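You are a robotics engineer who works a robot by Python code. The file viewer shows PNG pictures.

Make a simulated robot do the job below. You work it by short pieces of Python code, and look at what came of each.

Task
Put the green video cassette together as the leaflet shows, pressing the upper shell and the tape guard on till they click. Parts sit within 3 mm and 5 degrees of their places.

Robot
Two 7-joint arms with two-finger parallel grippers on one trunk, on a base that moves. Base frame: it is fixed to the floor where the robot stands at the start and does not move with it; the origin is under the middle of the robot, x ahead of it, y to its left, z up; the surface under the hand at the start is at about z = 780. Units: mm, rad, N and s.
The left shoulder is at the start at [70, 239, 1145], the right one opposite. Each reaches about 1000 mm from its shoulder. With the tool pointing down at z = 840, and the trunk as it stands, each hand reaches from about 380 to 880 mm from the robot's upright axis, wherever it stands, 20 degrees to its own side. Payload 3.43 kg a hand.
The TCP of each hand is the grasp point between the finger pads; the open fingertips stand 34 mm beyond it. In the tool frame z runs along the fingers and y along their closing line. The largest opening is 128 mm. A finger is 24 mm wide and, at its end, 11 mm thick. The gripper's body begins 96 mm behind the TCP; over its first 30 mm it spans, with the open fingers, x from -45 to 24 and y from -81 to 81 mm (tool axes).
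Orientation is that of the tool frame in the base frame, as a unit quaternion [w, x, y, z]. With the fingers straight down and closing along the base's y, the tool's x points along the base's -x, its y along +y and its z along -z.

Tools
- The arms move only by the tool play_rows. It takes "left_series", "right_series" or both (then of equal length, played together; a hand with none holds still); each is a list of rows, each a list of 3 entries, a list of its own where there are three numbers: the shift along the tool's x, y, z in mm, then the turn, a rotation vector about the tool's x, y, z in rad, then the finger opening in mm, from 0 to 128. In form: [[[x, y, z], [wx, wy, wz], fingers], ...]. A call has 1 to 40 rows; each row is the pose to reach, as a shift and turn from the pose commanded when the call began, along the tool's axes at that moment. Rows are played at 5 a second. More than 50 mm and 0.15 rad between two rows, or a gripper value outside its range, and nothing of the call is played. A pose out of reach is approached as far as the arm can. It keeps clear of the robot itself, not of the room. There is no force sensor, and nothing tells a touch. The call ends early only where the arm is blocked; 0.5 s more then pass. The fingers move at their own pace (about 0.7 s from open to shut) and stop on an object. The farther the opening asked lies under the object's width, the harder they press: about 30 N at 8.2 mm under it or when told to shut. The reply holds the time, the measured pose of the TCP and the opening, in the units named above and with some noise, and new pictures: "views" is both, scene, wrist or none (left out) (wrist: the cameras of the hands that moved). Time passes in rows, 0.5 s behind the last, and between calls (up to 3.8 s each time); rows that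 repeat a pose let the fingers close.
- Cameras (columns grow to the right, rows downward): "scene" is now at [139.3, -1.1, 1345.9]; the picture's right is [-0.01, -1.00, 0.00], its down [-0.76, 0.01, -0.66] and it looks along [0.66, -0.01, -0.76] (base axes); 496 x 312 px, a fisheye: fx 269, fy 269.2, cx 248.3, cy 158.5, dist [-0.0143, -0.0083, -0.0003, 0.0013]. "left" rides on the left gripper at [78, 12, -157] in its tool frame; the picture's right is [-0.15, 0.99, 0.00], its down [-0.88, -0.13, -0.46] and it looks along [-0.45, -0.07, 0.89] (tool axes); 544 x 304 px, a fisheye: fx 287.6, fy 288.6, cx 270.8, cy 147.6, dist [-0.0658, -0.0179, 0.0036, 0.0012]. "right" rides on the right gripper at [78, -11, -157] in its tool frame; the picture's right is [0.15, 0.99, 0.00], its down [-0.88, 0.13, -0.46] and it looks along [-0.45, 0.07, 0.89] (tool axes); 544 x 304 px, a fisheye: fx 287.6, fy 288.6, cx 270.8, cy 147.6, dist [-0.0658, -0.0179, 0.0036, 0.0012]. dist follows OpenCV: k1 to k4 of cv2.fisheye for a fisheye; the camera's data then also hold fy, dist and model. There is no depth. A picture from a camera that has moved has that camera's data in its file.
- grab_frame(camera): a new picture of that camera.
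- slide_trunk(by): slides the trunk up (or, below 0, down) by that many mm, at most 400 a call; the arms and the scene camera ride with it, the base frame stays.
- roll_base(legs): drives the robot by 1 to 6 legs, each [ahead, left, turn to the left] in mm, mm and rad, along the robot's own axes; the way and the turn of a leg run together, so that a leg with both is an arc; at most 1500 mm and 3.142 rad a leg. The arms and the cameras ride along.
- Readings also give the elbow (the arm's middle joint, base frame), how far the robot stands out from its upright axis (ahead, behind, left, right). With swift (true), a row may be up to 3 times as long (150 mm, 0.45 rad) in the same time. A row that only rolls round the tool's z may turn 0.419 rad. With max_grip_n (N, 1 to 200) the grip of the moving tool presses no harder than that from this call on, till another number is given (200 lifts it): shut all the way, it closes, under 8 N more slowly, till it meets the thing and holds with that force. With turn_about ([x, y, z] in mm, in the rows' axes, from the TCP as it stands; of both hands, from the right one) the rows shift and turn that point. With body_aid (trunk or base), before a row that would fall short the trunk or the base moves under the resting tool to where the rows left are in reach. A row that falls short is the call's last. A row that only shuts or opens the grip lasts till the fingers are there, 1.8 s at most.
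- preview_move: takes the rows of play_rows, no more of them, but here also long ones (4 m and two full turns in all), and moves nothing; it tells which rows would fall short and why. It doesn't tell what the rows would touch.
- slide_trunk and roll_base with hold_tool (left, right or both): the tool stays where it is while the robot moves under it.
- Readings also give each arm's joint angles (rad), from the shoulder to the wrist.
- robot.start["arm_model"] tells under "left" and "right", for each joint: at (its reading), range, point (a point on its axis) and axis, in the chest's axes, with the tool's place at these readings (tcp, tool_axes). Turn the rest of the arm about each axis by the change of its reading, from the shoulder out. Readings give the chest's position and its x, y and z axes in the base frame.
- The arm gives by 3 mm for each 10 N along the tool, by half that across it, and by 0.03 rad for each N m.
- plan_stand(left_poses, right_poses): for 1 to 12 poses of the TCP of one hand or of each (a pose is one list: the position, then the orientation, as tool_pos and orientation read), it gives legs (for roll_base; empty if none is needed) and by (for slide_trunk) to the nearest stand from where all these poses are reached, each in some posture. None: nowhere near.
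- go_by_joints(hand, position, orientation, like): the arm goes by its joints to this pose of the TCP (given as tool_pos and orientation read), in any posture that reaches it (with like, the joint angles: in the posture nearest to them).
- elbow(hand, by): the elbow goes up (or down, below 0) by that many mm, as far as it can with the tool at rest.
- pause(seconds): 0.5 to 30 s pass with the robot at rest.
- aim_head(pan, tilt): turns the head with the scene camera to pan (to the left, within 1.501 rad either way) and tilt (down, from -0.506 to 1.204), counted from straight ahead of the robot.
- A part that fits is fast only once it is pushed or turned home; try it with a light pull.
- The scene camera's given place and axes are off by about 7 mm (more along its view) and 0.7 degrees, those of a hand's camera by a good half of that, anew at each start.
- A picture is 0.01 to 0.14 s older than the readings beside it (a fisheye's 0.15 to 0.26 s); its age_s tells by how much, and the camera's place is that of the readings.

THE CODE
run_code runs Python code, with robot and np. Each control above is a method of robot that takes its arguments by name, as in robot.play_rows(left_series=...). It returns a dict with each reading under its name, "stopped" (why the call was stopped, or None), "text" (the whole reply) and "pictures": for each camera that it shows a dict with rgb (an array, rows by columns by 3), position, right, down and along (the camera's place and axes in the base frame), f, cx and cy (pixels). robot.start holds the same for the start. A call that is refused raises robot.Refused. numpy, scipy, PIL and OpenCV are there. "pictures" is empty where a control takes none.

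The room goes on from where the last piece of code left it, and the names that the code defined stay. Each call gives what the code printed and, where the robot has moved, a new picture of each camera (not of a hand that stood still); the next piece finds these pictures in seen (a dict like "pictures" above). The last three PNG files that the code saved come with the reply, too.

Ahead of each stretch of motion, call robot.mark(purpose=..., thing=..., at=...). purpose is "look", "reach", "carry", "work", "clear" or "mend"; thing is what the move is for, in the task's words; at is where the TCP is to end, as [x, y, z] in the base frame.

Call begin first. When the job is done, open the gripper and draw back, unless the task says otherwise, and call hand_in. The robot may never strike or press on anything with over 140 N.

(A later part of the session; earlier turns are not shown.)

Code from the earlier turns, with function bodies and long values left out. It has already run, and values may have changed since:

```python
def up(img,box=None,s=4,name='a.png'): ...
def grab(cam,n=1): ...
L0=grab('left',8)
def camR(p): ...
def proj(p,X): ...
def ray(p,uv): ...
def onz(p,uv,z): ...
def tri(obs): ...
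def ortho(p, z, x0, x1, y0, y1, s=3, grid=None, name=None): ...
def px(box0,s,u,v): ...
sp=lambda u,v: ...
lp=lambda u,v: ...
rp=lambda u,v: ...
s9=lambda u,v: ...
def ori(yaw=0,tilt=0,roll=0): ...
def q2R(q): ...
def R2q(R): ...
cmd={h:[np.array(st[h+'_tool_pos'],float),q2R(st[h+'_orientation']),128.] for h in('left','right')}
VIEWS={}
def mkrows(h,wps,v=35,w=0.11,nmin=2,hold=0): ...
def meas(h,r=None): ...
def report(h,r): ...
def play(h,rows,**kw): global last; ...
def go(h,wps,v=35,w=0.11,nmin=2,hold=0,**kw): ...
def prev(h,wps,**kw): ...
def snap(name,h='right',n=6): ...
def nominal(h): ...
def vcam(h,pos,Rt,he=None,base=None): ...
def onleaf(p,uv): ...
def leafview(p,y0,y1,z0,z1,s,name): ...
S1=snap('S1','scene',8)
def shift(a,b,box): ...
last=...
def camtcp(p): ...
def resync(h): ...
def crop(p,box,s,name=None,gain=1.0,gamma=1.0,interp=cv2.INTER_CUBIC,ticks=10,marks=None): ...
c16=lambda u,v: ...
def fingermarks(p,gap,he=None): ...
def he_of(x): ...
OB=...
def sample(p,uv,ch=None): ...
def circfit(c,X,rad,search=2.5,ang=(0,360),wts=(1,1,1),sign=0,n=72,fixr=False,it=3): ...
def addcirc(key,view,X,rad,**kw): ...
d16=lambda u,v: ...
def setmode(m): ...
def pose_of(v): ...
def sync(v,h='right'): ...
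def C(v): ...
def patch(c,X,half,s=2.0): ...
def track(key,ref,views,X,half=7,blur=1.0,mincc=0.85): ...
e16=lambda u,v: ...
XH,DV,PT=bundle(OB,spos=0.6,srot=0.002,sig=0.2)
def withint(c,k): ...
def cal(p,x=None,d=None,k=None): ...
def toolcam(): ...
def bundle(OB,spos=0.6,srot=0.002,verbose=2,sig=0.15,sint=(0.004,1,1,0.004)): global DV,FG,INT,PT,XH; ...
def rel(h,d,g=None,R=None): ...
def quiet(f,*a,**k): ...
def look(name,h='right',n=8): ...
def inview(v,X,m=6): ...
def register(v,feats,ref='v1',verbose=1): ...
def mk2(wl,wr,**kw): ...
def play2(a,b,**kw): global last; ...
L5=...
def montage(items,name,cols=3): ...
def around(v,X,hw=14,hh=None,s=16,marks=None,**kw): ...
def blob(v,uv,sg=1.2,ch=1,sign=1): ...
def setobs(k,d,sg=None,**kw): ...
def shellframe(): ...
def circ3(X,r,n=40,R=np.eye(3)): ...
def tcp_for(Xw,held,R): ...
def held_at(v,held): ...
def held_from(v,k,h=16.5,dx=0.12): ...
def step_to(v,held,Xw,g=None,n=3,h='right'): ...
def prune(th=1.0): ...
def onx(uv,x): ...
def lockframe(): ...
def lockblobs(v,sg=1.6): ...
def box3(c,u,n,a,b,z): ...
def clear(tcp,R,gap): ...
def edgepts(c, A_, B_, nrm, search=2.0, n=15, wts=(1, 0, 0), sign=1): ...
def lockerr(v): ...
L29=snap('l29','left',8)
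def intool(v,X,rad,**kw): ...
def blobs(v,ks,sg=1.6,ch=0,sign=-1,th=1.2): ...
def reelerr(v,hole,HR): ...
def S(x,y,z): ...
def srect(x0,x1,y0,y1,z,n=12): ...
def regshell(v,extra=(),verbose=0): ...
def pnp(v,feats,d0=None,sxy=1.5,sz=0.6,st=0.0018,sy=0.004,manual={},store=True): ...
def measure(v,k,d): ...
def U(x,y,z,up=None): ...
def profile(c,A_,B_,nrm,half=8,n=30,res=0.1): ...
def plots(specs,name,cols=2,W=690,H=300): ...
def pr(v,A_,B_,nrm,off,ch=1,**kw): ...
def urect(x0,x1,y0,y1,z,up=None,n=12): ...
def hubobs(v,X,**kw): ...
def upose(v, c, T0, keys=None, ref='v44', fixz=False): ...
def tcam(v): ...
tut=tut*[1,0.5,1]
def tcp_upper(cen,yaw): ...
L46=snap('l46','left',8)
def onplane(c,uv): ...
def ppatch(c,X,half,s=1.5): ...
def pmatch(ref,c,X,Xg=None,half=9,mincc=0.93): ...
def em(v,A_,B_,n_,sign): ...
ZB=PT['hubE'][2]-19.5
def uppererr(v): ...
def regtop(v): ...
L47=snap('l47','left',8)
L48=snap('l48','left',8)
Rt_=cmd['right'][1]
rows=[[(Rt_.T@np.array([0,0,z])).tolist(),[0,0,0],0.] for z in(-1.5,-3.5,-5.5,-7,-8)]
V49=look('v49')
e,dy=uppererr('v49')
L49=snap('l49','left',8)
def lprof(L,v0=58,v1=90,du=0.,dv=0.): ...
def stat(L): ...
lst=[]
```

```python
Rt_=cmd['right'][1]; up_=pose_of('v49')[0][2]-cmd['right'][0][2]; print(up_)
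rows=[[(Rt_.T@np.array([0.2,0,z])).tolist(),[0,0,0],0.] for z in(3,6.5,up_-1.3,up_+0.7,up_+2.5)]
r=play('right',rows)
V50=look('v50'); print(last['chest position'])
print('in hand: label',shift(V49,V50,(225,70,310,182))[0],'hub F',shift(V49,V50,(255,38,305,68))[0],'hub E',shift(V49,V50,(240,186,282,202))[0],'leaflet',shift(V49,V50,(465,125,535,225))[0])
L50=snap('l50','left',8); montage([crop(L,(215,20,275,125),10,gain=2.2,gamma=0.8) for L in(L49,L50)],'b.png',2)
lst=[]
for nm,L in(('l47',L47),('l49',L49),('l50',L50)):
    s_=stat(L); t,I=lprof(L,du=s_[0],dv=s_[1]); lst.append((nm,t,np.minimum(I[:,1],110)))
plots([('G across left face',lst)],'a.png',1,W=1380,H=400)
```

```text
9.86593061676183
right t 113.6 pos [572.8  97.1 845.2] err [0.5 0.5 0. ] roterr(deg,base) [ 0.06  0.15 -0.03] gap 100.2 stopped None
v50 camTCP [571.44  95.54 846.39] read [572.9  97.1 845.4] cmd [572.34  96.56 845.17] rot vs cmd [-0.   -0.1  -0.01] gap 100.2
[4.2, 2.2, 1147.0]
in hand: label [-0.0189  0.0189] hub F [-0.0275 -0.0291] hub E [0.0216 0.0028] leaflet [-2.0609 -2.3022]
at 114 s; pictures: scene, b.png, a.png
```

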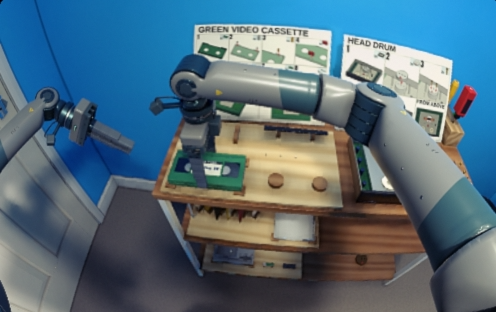

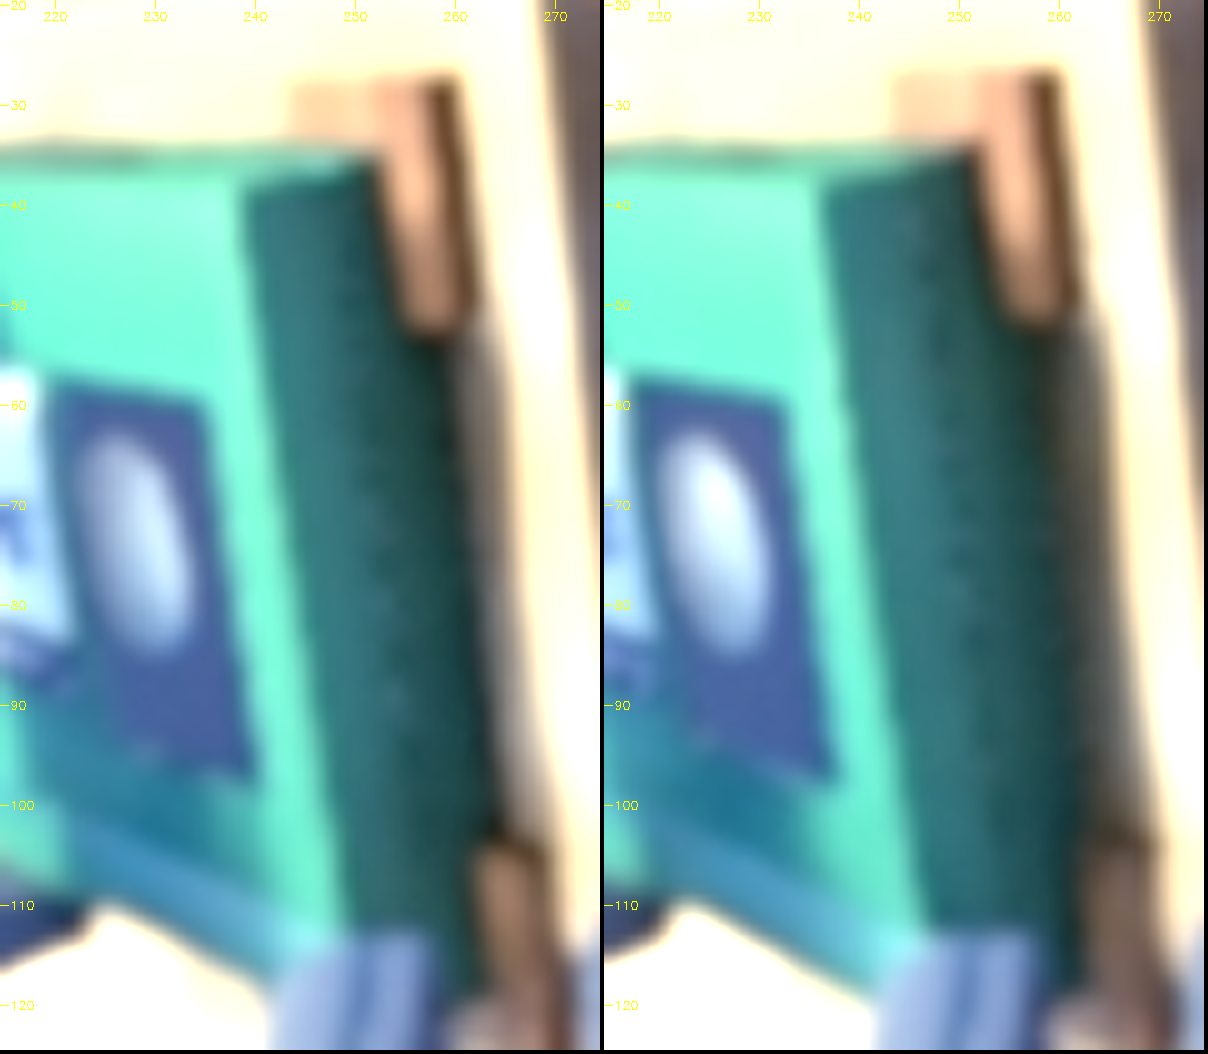

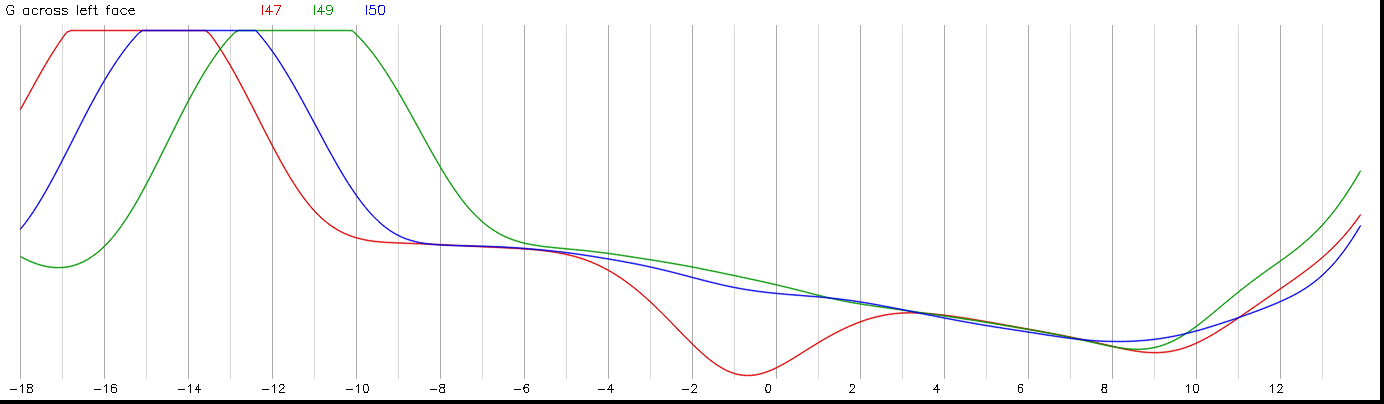

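```python
Rt_=cmd['right'][1]
rows=[[(Rt_.T@np.array([0,0,z])).tolist(),[0,0,0],0.] for z in(-1.2,-2.6,-3.5)]
rows+=[[rows[-1][0],[0,0,0],112.]]
robot.mark(purpose='clear',thing='upper shell',at=(pose_of('v49')[0]+[0,0,20]).tolist())
r=play('right',rows)
V51=look('v51'); print(last['chest position'])
GC=np.array([706,-150,815.])
def strip(v,X=GC,**kw): return around(v,X,**kw)
montage([around('v1',GC,hw=110,hh=30,s=6,gain=1.8,ticks=20),around('v36',GC,hw=110,hh=70,s=6,gain=1.8,ticks=20)],'a.png',1)
montage([around('v5',GC,hw=70,hh=30,s=9,gain=2,ticks=20),around('v26',GC,hw=70,hh=30,s=9,gain=2,ticks=20)],'b.png',1)
montage([crop(L0,(50,125,130,160),16,gain=1.5),crop(S1,(255,118,335,145),16,gain=1.5)],'c.png',1)
```

```text
right t 115.1 pos [572.1  96.9 840.3] err [-0.2  0.3 -1.4] roterr(deg,base) [-0.34  0.25 -0.27] gap 112.1 stopped None
v51 camTCP [572.42  96.39 843.11] read [572.   97.  840.4] cmd [572.34  96.56 841.67] rot vs cmd [-0.17  0.13 -0.  ] gap 112.1
[4.0, 2.2, 1147.0]
at 116 s; pictures: scene, right, a.png, b.png, c.png
```

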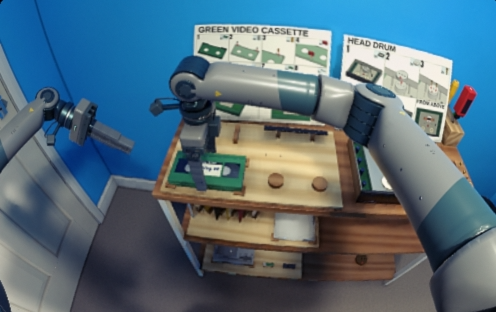

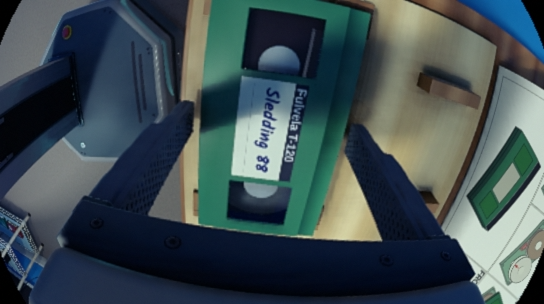

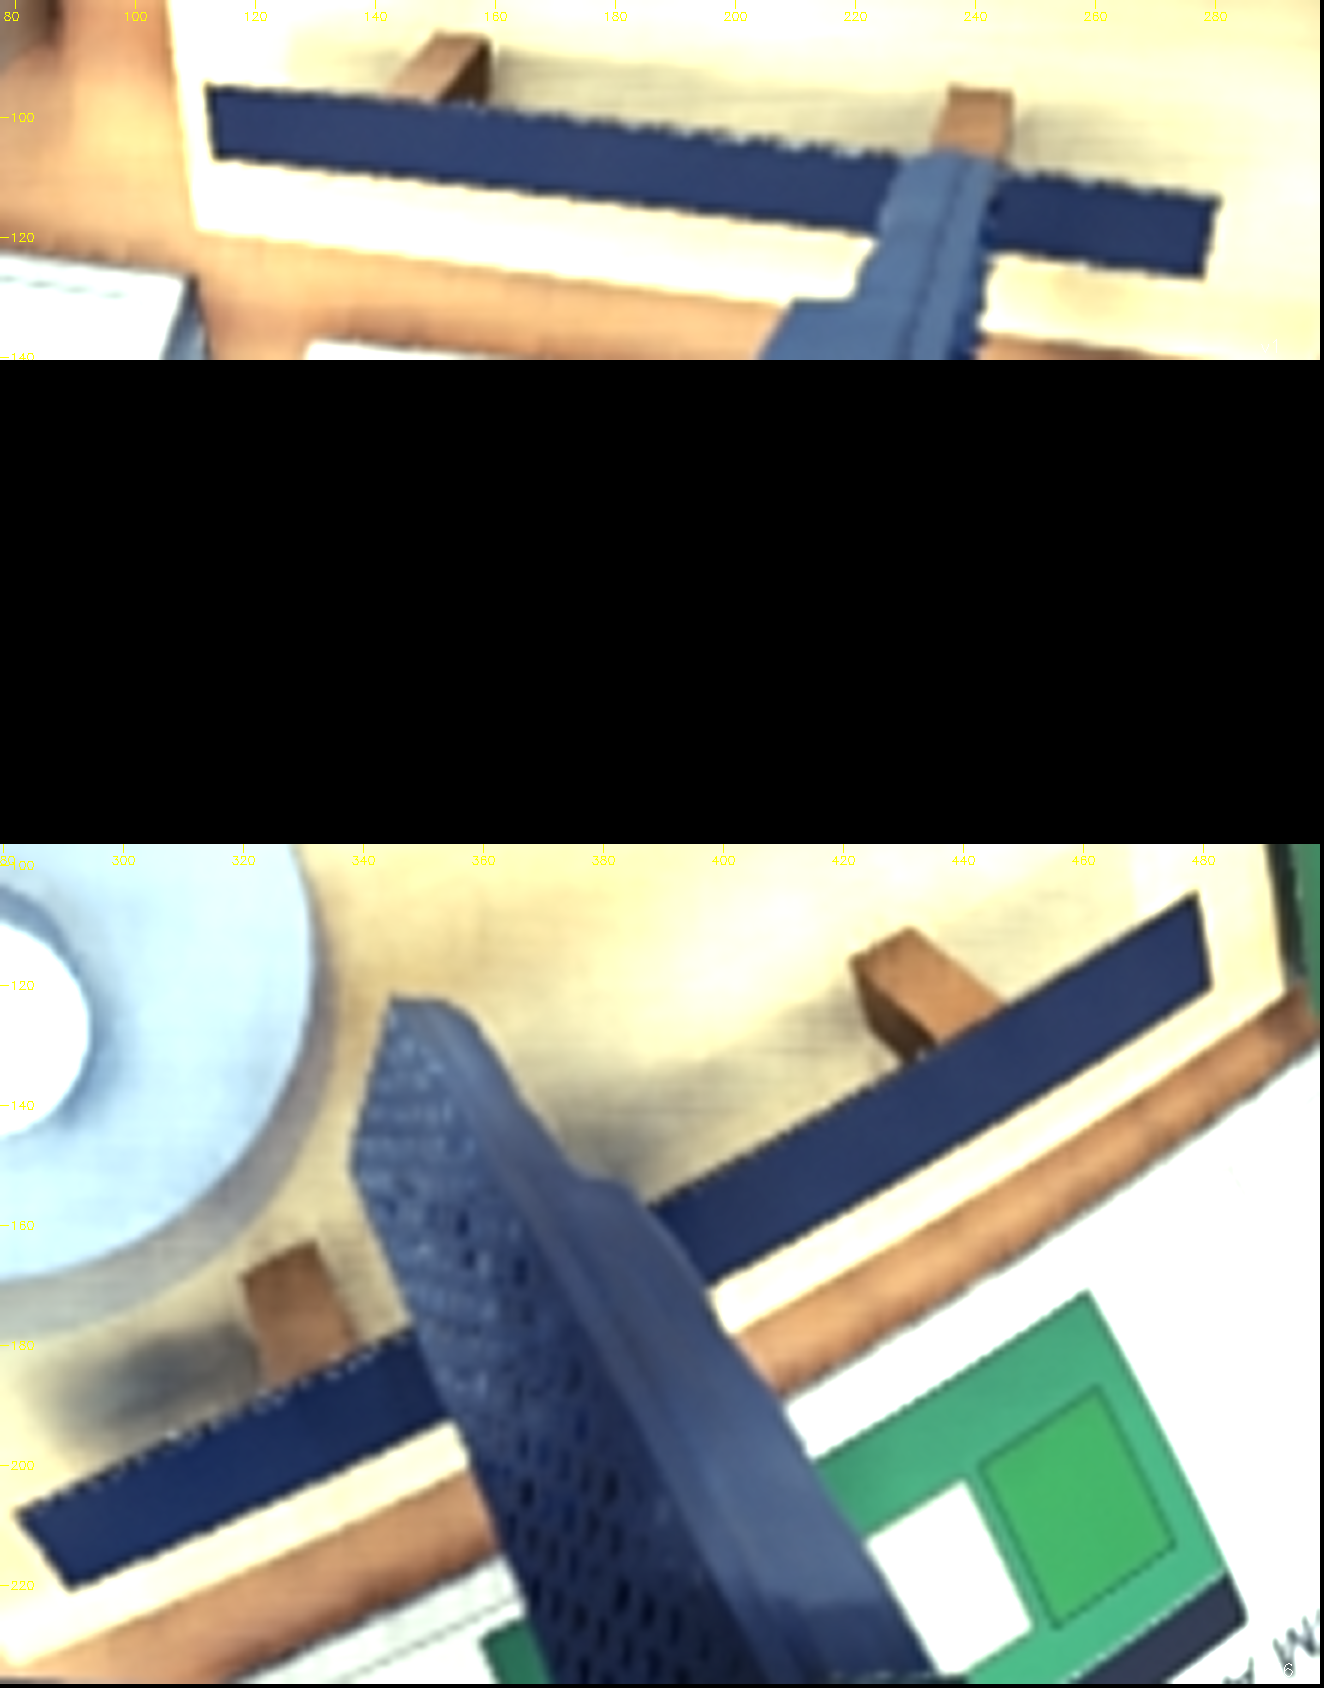

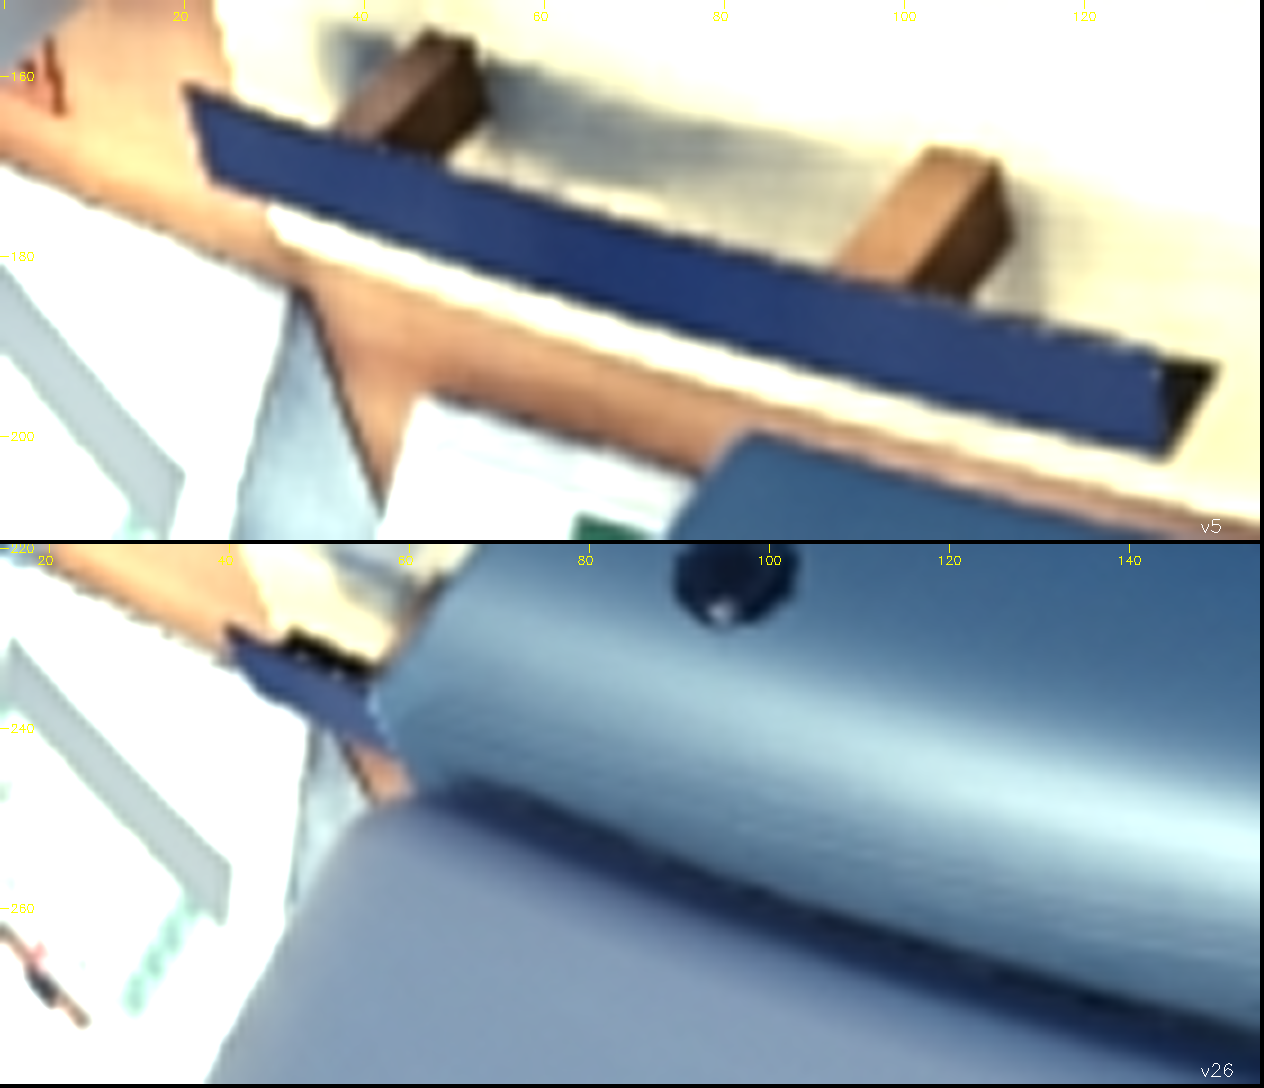

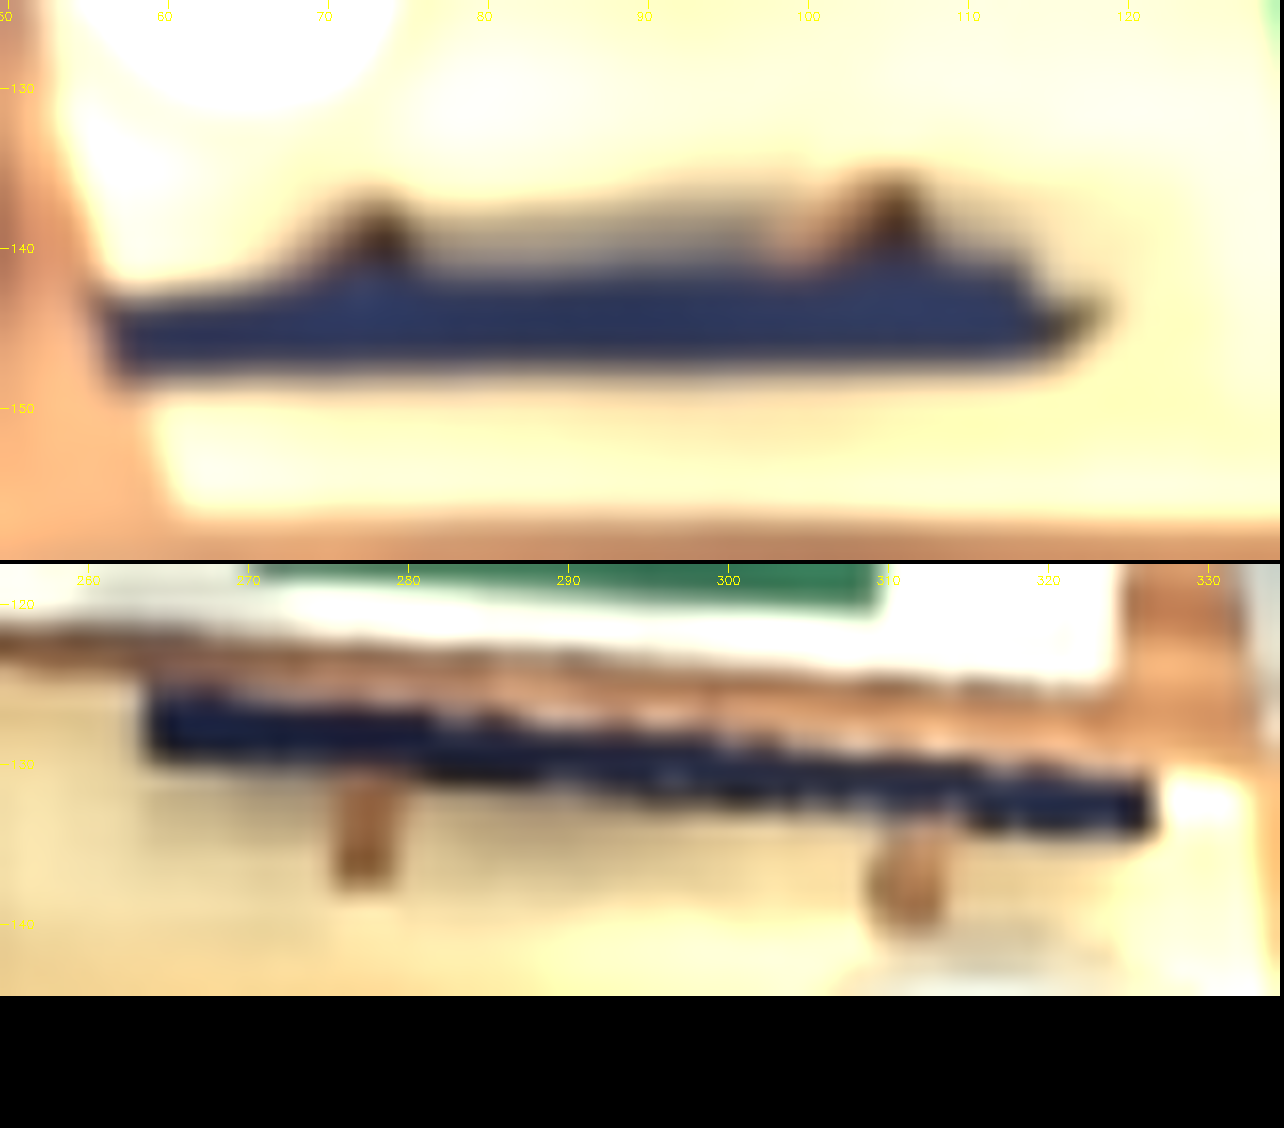

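```python
GK=dict(gNR=dict(v1=(111.8,94.6),v36=(282,208),v5=(20.2,161)),gFR=dict(v1=(113.3,106.8),v36=(291.2,220.8),v5=(23,171.7)),gNL=dict(v1=(280.8,113.5),v36=(479,104.3),v5=(128,190.3)),gFL=dict(v1=(278,126.7),v36=(481.5,120.5),v5=(129,202.5)))
GP={}
for k,d_ in GK.items():
    GP[k],e_=tri([(C(v),np.array(u_)) for v,u_ in d_.items()]); print(k,GP[k].round(2),e_)
gc=np.mean(list(GP.values()),0); gy=(GP['gNL']+GP['gFL']-GP['gNR']-GP['gFR'])/2; print('centre',gc,'len',np.linalg.norm(gy),'yaw',np.degrees(np.arctan2(-gy[0],gy[1])),'width',np.linalg.norm(GP['gFL']-GP['gNL']),np.linalg.norm(GP['gFR']-GP['gNR']))
for z in(803,800,797,794): print(z,onz(C('v5'),(135,192),z).round(1))
print('posts',[onz(C(v),u_,ZB).round(1) for v,u_ in(('v5',(102.5,168)),('v5',(110.5,169.5)),('v5',(112.2,177.5)),('v5',(47.3,155)),('v5',(52,156)),('v5',(54,163.5)))])
montage([around('v23',GP['gFL'],hw=30,hh=25,s=11,gain=2,gamma=.8),around('v6',GP['gFL'],hw=30,hh=25,s=11,gain=2,gamma=.8),around('v32',GP['gFR'],hw=30,hh=25,s=11,gain=2,gamma=.8),around('v13',GP['gFR'],hw=30,hh=25,s=11,gain=2,gamma=.8)],'a.png',2)
A=VIEWS['leaf2']; montage([crop(A,(160,45,250,118),8,gain=1.1),crop(A,(385,0,485,85),7,gain=1.3),crop(A,(245,118,275,140),20,gain=1.2),around('v43',[830,40,835],hw=45,hh=55,s=6,gain=1.8)],'b.png',2)
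```

```text
gNR [ 679.58 -237.25  822.25] [array([-0.1, -0.2]), array([0.1, 0. ]), array([0.1, 0.2])]
gFR [ 694.94 -239.05  822.57] [array([-0.1,  0.2]), array([0.2, 0.1]), array([ 0. , -0.2])]
gNL [702.94 -54.17 821.94] [array([0.3, 0.1]), array([-0.2,  0.1]), array([-0.2, -0. ])]
gFL [717.53 -56.68 823.14] [array([0. , 0.2]), array([-0.1, -0.2]), array([-0.1, -0. ])]
centre [ 698.7451 -146.7864  822.4771] len 184.1624081737584 yaw -7.165934157580208 width 14.854543341244437 15.47490912839212
803 [718.9 -58.1 803. ]
800 [721.2 -60.  800. ]
797 [723.5 -61.9 797. ]
794 [725.9 -63.8 794. ]
posts [array([ 698.8, -103.2,  791.2]), array([700. , -91.7, 791.2]), array([710.6, -92.5, 791.2]), array([ 686. , -201.7,  791.2]), array([ 687. , -191.3,  791.2]), array([ 697.9, -192.1,  791.2])]
at 116 s; pictures: a.png, b.png
```

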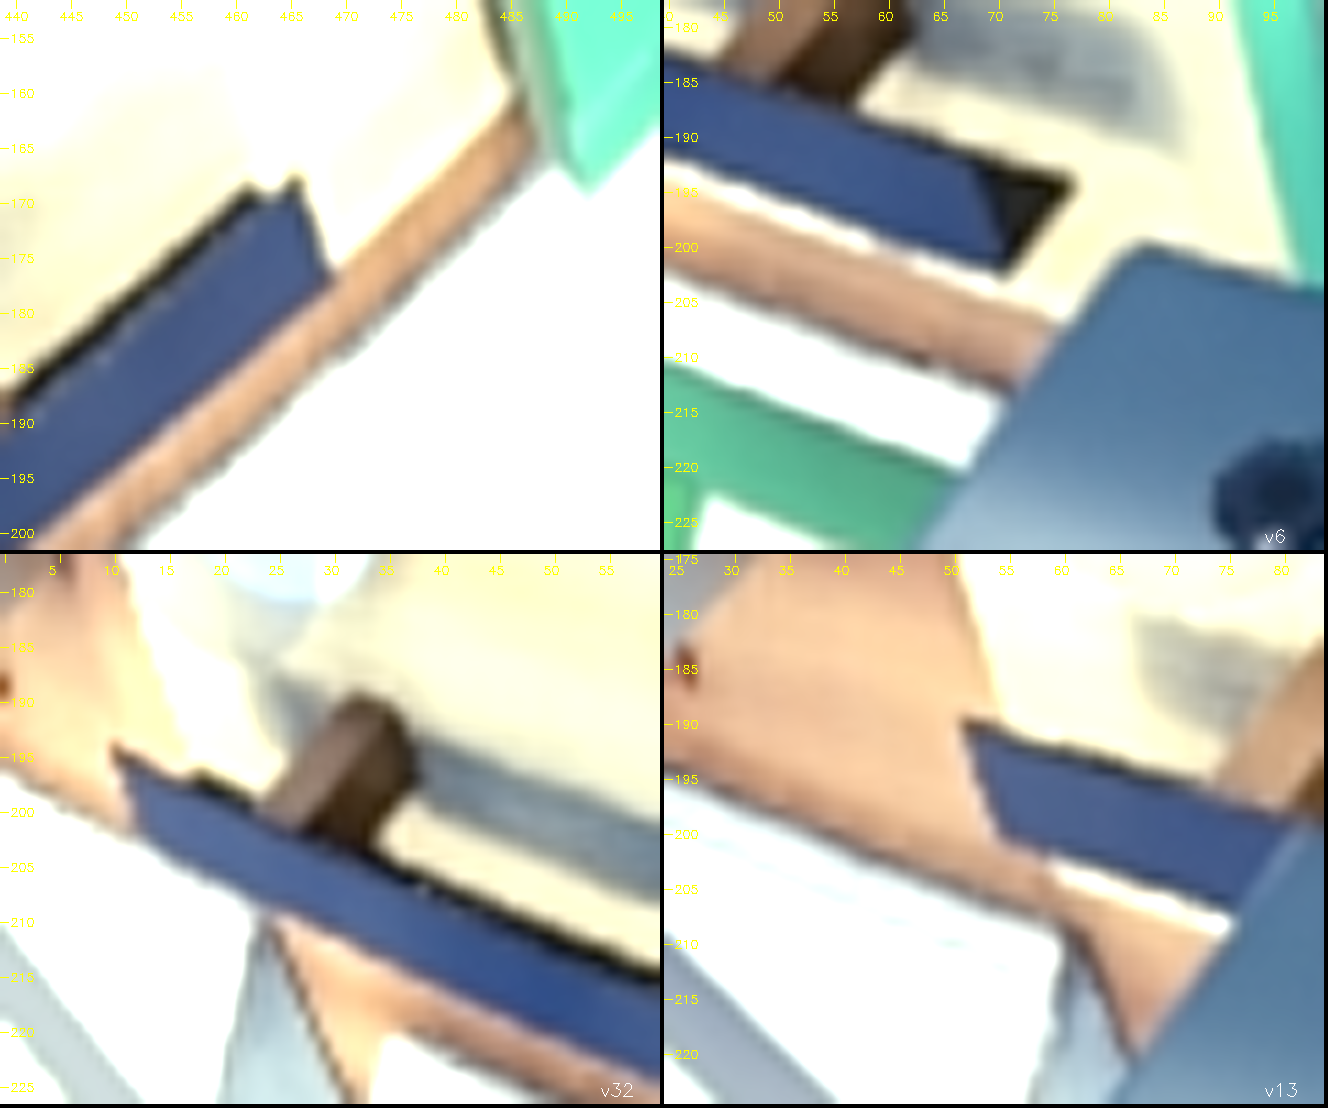

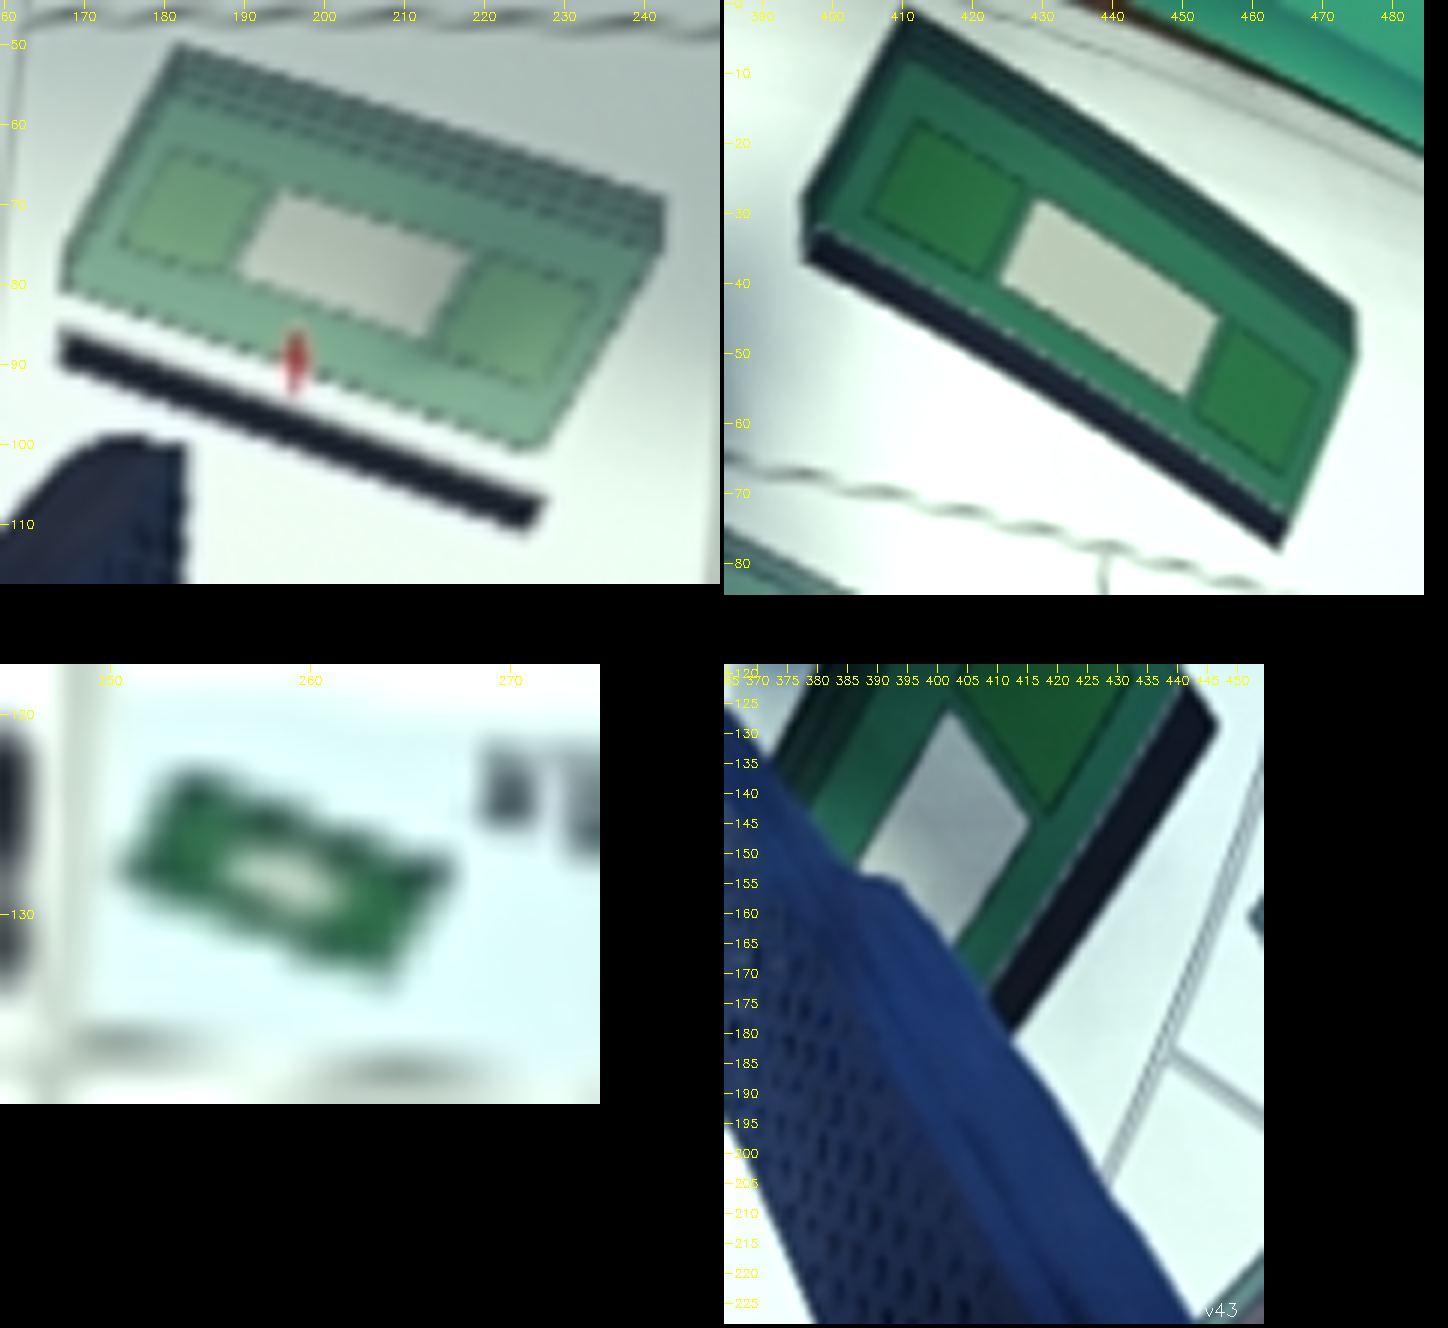

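```python
def regleaf(v,keys=('lf1','lf2','lf3','lf5','lf6')):
    for it in range(2):
        for k in keys:
            Xr=onplane(C('v38'),dict(OB[k])['v38']); u_=pmatch('v38',C(v),Xr,PT[k])
            if u_ is not None: setobs(k,{v:u_})
        bundle(OB,verbose=0)
    prune(0.8); print(v,'pose',pose_of(v)[0].round(2),'corr',DV[v][:3].round(2),np.degrees(DV[v][3:]).round(2),[k for k in OB if v in dict(OB[k])])
regleaf('v51'); sync('v51'); p0=cmd['right'][0]
gyaw=-7.17; RG=ori(-90+gyaw,0); G=gc+[0,0,34-3.6]
robot.mark(purpose='reach',thing='tape guard',at=G.tolist())
W=[(p0+[0,0,17],cmd['right'][1],112),(p0+[22,-45,36],RG,85),(G+[-18,40,26],RG,30),(G+[0,0,12],RG,28)]
r=go('right',W,v=30)
V52=look('v52'); print(last['chest position'])
up(V52['rgb'],None,2.6,'a.png')
```

```text
v51 pose [572.42  96.84 841.96] corr [0.21 0.15 0.21] [-0.02 -0.03  0.04] ['lf1', 'lf3', 'lf5', 'lf6']
right t 118.8 pos [ 699.8 -147.   863.5] err [ 1.1 -0.2 -1.4] roterr(deg,base) [ 0.47 -0.19  0.2 ] gap 27.9 stopped None
v52 camTCP [ 699.26 -147.89  863.66] read [ 699.7 -147.2  863.4] cmd [ 698.75 -146.79  864.88] rot vs cmd [ 0.48 -0.41  0.34] gap 27.9
[4.3, 3.1, 1147.0]
at 119 s; pictures: scene, right, a.png
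```

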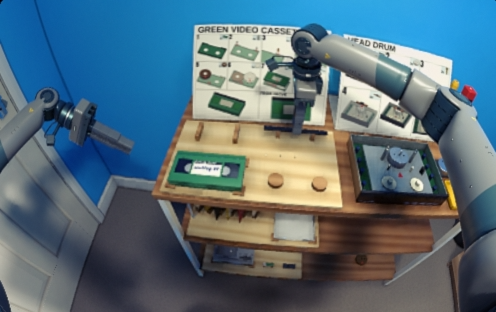

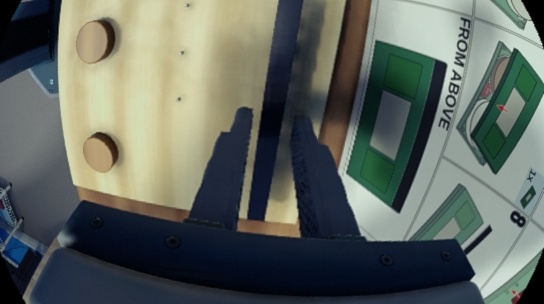

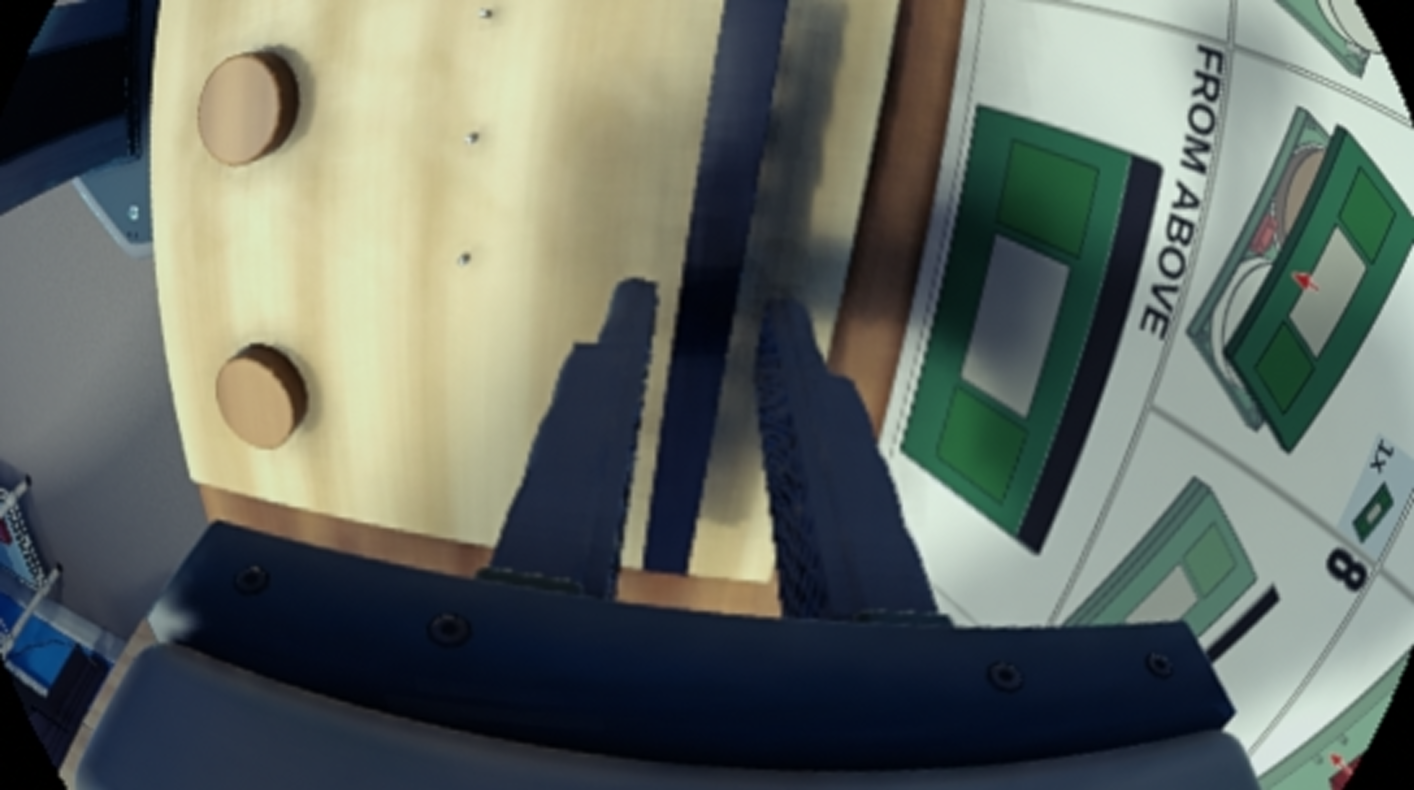

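```python
register('v52',['wood','wood2'],verbose=0)
LREF={}
for k,uv in dict(lg1=(376,40.5),lg2=(446.5,63.5),lg3=(384,90),lg4=(411,103),lg5=(395,161),lg6=(400,212),lg7=(460,50)).items():
    X=onplane(C('v52'),uv); PT[k]=X.copy(); OB[k]=[('v52',np.array(uv,float))]; LREF[k]='v52'
    for v in('v1','v36','v37','v23','v24','v25','v5','v13','v19'):
        u_=pmatch('v52',C(v),X,mincc=0.95)
        if u_ is not None: OB[k].append((v,u_))
    print(k,[v for v,_ in OB[k]])
bundle(OB,verbose=1); prune(0.8); bundle(OB,verbose=1)
print(pose_of('v52')[0],DV['v52'],{k:(PT[k].round(1).tolist(),len(OB[k])) for k in LREF})
GD=dict(c=gc[:2].copy(),yaw=gyaw)
def Gp(x,y,z): return U(x,y,z,GD)
gx=Gp(1,0,0)-Gp(0,0,0); gy_=Gp(0,1,0)-Gp(0,0,0); ZG=822.5
def ge(v,x,y0,y1,sign): 
    c_=C(v); e_=edgepts(c_,Gp(x,y0,ZG),Gp(x,y1,ZG),gx,search=3,n=13,wts=(1,0,0),sign=sign); d_=Gp(x,(y0+y1)/2,ZG)-c_['position']
    return round(float(x+np.median(e_)),2),round(float(d_@gx/-d_[2]),2)
for y0,y1,vs in((60,85,('v52','v1','v36','v37','v5','v23','r0')),(-30,10,('v52','v1','v5','v13','r0')),(-88,-62,('v52','v1','v36','v37','v5','v13','r0'))):
    print(y0,'far',{v:ge(v,7.7,y0,y1,1) for v in vs}); print(y0,'near',{v:ge(v,-7.7,y0,y1,-1) for v in vs})
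for v in('v52','v1','v36','v5','r0','v13'):
    c_=C(v); d_=Gp(0,-92,ZG)-c_['position']; d2=Gp(0,92,ZG)-c_['position']
    print(v,'right end',round(-92+float(np.median(edgepts(c_,Gp(-4,-92,ZG),Gp(4,-92,ZG),gy_,search=3,n=7,wts=(1,0,0),sign=-1))),2),round(d_@gy_/-d_[2],2),'left end',round(92+float(np.median(edgepts(c_,Gp(-4,92,ZG),Gp(4,92,ZG),gy_,search=3,n=7,wts=(1,0,0),sign=1))),2),round(d2@gy_/-d2[2],2))
```

```text
Traceback (most recent call last):
  File "code95", line 2, in <module>
    register('v52',['wood','wood2'],verbose=0)
    ~~~~~~~~^^^^^^^^^^^^^^^^^^^^^^^^^^^^^^^^^^
  File "code23", line 25, in register
    uv=dict(OB[k])[rv[0]]; X=onz(C(rv[0]),uv,PT[k][2])
       ~~~~~~~~~~~^^^^^^^
KeyError: 'v1'
at 119 s; pictures: none, as the robot has not moved
```

```python
for it in range(2):
    for k in('wood','wood2'): quiet(addcirc,k,'v52',PT[k],19.8,search=2.5)
    bundle(OB,verbose=0)
LREF={}
for k,uv in dict(lg1=(376,40.5),lg2=(446.5,63.5),lg3=(384,90),lg4=(411,103),lg5=(395,161),lg6=(400,212),lg7=(460,50)).items():
    X=onplane(C('v52'),uv); PT[k]=X.copy(); OB[k]=[('v52',np.array(uv,float))]; LREF[k]='v52'
    for v in('v1','v36','v37','v23','v24','v25','v5','v13','v19'):
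        u_=pmatch('v52',C(v),X,mincc=0.95)
        if u_ is not None: OB[k].append((v,u_))
    print(k,[v for v,_ in OB[k]])
bundle(OB,verbose=1); prune(0.8); bundle(OB,verbose=1)
print(pose_of('v52')[0],DV['v52'],{k:(PT[k].round(1).tolist(),len(OB[k])) for k in LREF})
GD=dict(c=gc[:2].copy(),yaw=gyaw)
def Gp(x,y,z): return U(x,y,z,GD)
gx=Gp(1,0,0)-Gp(0,0,0); gy_=Gp(0,1,0)-Gp(0,0,0); ZG=822.5
def ge(v,x,y0,y1,sign): 
    c_=C(v); e_=edgepts(c_,Gp(x,y0,ZG),Gp(x,y1,ZG),gx,search=3,n=13,wts=(1,0,0),sign=sign); d_=Gp(x,(y0+y1)/2,ZG)-c_['position']
    return round(float(x+np.median(e_)),2),round(float(d_@gx/-d_[2]),2)
for y0,y1,vs in((60,75,('v52','v1','v36','v37','v5','v23','r0')),(-30,10,('v52','v1','v5','v13','r0')),(-88,-62,('v52','v1','v36','v37','v5','v13','r0'))):
    print(y0,'far',{v:ge(v,7.7,y0,y1,1) for v in vs}); print(y0,'near',{v:ge(v,-7.7,y0,y1,-1) for v in vs})
for v in('v52','v1','v36','v5','r0','v13'):
    c_=C(v); d_=Gp(0,-92,ZG)-c_['position']; d2=Gp(0,92,ZG)-c_['position']
    print(v,'right end',round(-92+float(np.median(edgepts(c_,Gp(-4,-92,ZG),Gp(4,-92,ZG),gy_,search=3,n=7,wts=(1,0,0),sign=-1))),2),round(d_@gy_/-d_[2],2),'left end',round(92+float(np.median(edgepts(c_,Gp(-4,92,ZG),Gp(4,92,ZG),gy_,search=3,n=7,wts=(1,0,0),sign=1))),2),round(d2@gy_/-d2[2],2))
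```

```text
lg1 ['v52', 'v1', 'v36', 'v37', 'v23', 'v24', 'v25']
lg2 ['v52', 'v1']
lg3 ['v52', 'v36', 'v37']
lg4 ['v52']
lg5 ['v52']
lg6 ['v52', 'v1']
lg7 ['v52']
he [0.32 0.44 4.09] [-0.02  0.09  0.09] fg [ 1.58 -0.6 ] int [-0.0007  0.4591 -0.1968  0.0002] sd [0.38 0.21 0.59] [0.09 0.08 0.06] [0.0018 0.3562 0.2727 0.0011] cost 151.9
he [0.32 0.44 4.09] [-0.02  0.09  0.09] fg [ 1.58 -0.6 ] int [-0.0007  0.4591 -0.1968  0.0002] sd [0.38 0.21 0.59] [0.09 0.08 0.06] [0.0018 0.3562 0.2727 0.0011] cost 151.9
[ 699.7361 -146.7063  862.8325] [ 0.2539  0.837  -0.6974  0.0003  0.0003 -0.0016] {'lg1': ([782.8, -82.5, 795.4], 7), 'lg2': ([817.1, -85.7, 852.1], 2), 'lg3': ([788.4, -120.2, 809.8], 3), 'lg4': ([799.3, -120.5, 839.6], 1), 'lg5': ([794.5, -166.5, 841.7], 1), 'lg6': ([806.0, -207.6, 852.9], 2), 'lg7': ([818.5, -73.2, 865.9], 1)}
60 far {'v52': (8.69, 0.1), 'v1': (8.49, 0.6), 'v36': (8.77, 0.83), 'v37': (8.78, 0.84), 'v5': (8.61, 0.92), 'v23': (8.89, 1.21), 'r0': (8.93, 0.74)}
60 near {'v52': (-7.51, 0.02), 'v1': (-8.04, 0.54), 'v36': (-7.97, 0.74), 'v37': (-7.77, 0.74), 'v5': (-7.42, 0.85), 'v23': (-10.34, 1.14), 'r0': (-7.6, 0.7)}
-30 far {'v52': (8.21, 0.1), 'v1': (8.4, 0.6), 'v5': (8.39, 0.92), 'v13': (9.06, 1.06), 'r0': (8.85, 0.74)}
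-30 near {'v52': (-7.62, 0.02), 'v1': (-8.08, 0.54), 'v5': (-8.08, 0.85), 'v13': (-9.88, 0.98), 'r0': (-7.43, 0.7)}
-88 far {'v52': (8.02, 0.1), 'v1': (8.28, 0.6), 'v36': (8.41, 0.83), 'v37': (8.69, 0.84), 'v5': (8.31, 0.92), 'v13': (8.04, 1.06), 'r0': (8.58, 0.74)}
-88 near {'v52': (-7.85, 0.02), 'v1': (-8.01, 0.54), 'v36': (-8.36, 0.74), 'v37': (-8.15, 0.74), 'v5': (-8.49, 0.85), 'v13': (-9.43, 0.98), 'r0': (-7.24, 0.7)}
v52 right end -92.71 -0.87 left end 90.76 0.08
v1 right end -92.77 -0.66 left end 91.99 0.09
v36 right end -92.51 -0.37 left end 92.8 0.7
v5 right end -93.51 -1.49 left end 94.32 -0.58
r0 right end -92.57 0.04 left end 92.23 0.51
v13 right end -93.19 -1.2 left end 91.84 -0.23
at 119 s; pictures: none, as the robot has not moved
```

```python
ZG=822.9; GD=dict(c=Gp(0.28,0,0)[:2],yaw=-7.37); gx=Gp(1,0,0)-Gp(0,0,0); gy_=Gp(0,1,0)-Gp(0,0,0)
RG=ori(-90+GD['yaw'],0); G=Gp(0,0,ZG+34-3.8); sync('v52'); print(G, 'v34 tip',pose_of('v34')[0][2]-34,'cassette top',pose_of('v49')[0][2]-tut[2])
r=go('right',[(G+[0,0,4],RG,25),(G,RG,23)],v=5)
V53=look('v53'); print(last['chest position'])
def regG(v):
    for it in range(2):
        for k in('wood','wood2'): quiet(addcirc,k,v,PT[k],19.8,search=2.5)
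        for k in LREF:
            Xr=onplane(C('v52'),dict(OB[k])['v52']); u_=pmatch('v52',C(v),Xr,PT[k])
            if u_ is not None: setobs(k,{v:u_})
        bundle(OB,verbose=0)
    prune(0.8); t,R=pose_of(v); print(v,'pose',t.round(2),'corr',DV[v][:3].round(2),np.degrees(DV[v][3:]).round(2),'guard in tool',(R.T@(Gp(0,0,ZG)-t)).round(2),(R.T@gy_).round(4),R[:,2].round(4))
def gtool(v,z,xs=((55,70),(15,35),(-75,-45))):
    tc=tcam(v); out=[]
    for x0,x1 in xs:
        a=np.median(edgepts(tc,[x0,8,z],[x1,8,z],[0,1,0],search=3,n=9,wts=(1,0,0),sign=1))+8; b=np.median(edgepts(tc,[x0,-8,z],[x1,-8,z],[0,1,0],search=3,n=9,wts=(1,0,0),sign=-1))-8
        out.append((round(b,2),round(a,2)))
    e_=np.median(edgepts(tc,[-92.4,-4,z],[-92.4,4,z],[1,0,0],search=3,n=7,wts=(1,0,0),sign=-1))-92.4
    print(v,'edges',[tuple(map(float,o_)) for o_ in out],'right end',round(float(e_),2)); return out,e_
regG('v53')
```

```text
[ 699.0229 -146.8214  853.1   ] v34 tip 804.2686093102412 cassette top 815.8731762706833
right t 120.3 pos [ 698.8 -146.6  853.5] err [-0.2  0.2  0.4] roterr(deg,base) [-0.15  0.17 -0.17] gap 23.5 stopped None
v53 camTCP [ 698.25 -147.73  855.05] read [ 698.6 -146.6  853.3] cmd [ 699.02 -146.82  853.1 ] rot vs cmd [-0.04  0.11 -0.02] gap 23.5
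[4.3, 3.1, 1147.0]
v53 pose [ 698.8  -147.06  853.91] corr [ 0.37  0.11 -0.27] [-0.02  0.02  0.01] guard in tool [ 0.34  0.27 31.01] [ 1.     -0.0015 -0.0023] [-0.0028 -0.002  -1.    ]
at 121 s; pictures: scene, right
```

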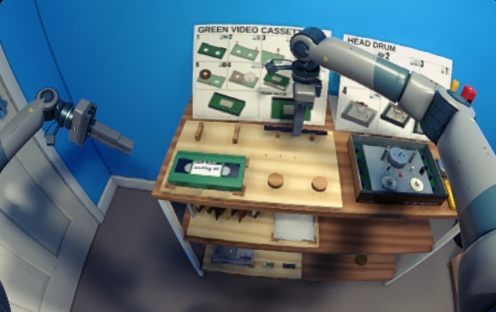

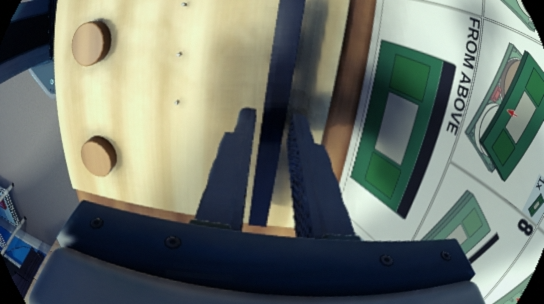

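```python
gtool('v53',31.0); sync('v53')
rows=mkrows('right',[rel('right',[0.2,0.1,-1.0],23)],nmin=1); rows=[rows[-1],[rows[-1][0],rows[-1][1],0.0]]
r=play('right',rows,max_grip_n=12)
V54=look('v54'); print(last['chest position']); regG('v54')
t,R=pose_of('v54'); zG=(R.T@(Gp(0,0,ZG)-t))[2]; gtool('v54',zG)
crop(V54,(220,0,330,240),5,'a.png',gain=1.6,ticks=20);
```

```text
v53 edges [(-7.85, 8.45), (-7.72, 8.38), (-7.49, 8.33)] right end -91.79
right t 121.6 pos [ 699.3 -146.1  852. ] err [ 0.3  0.9 -0.9] roterr(deg,base) [-0.19  0.18 -0.09] gap 15.9 stopped None
v54 camTCP [ 699.34 -147.61  853.94] read [ 699.3 -146.2  852.1] cmd [ 699.   -146.96  852.91] rot vs cmd [-0.06  0.02  0.04] gap 15.5
[4.3, 3.1, 1147.0]
v54 pose [ 699.13 -147.29  852.91] corr [-0.19 -0.38 -0.11] [-0.01  0.03  0.01] guard in tool [ 0.59 -0.03 30.01] [ 1.     -0.0017 -0.0049] [-0.0052 -0.0043 -1.    ]
v54 edges [(-7.96, 8.34), (-7.94, 8.17), (-5.41, 7.64)] right end -91.39
at 122 s; pictures: scene, right, a.png
```

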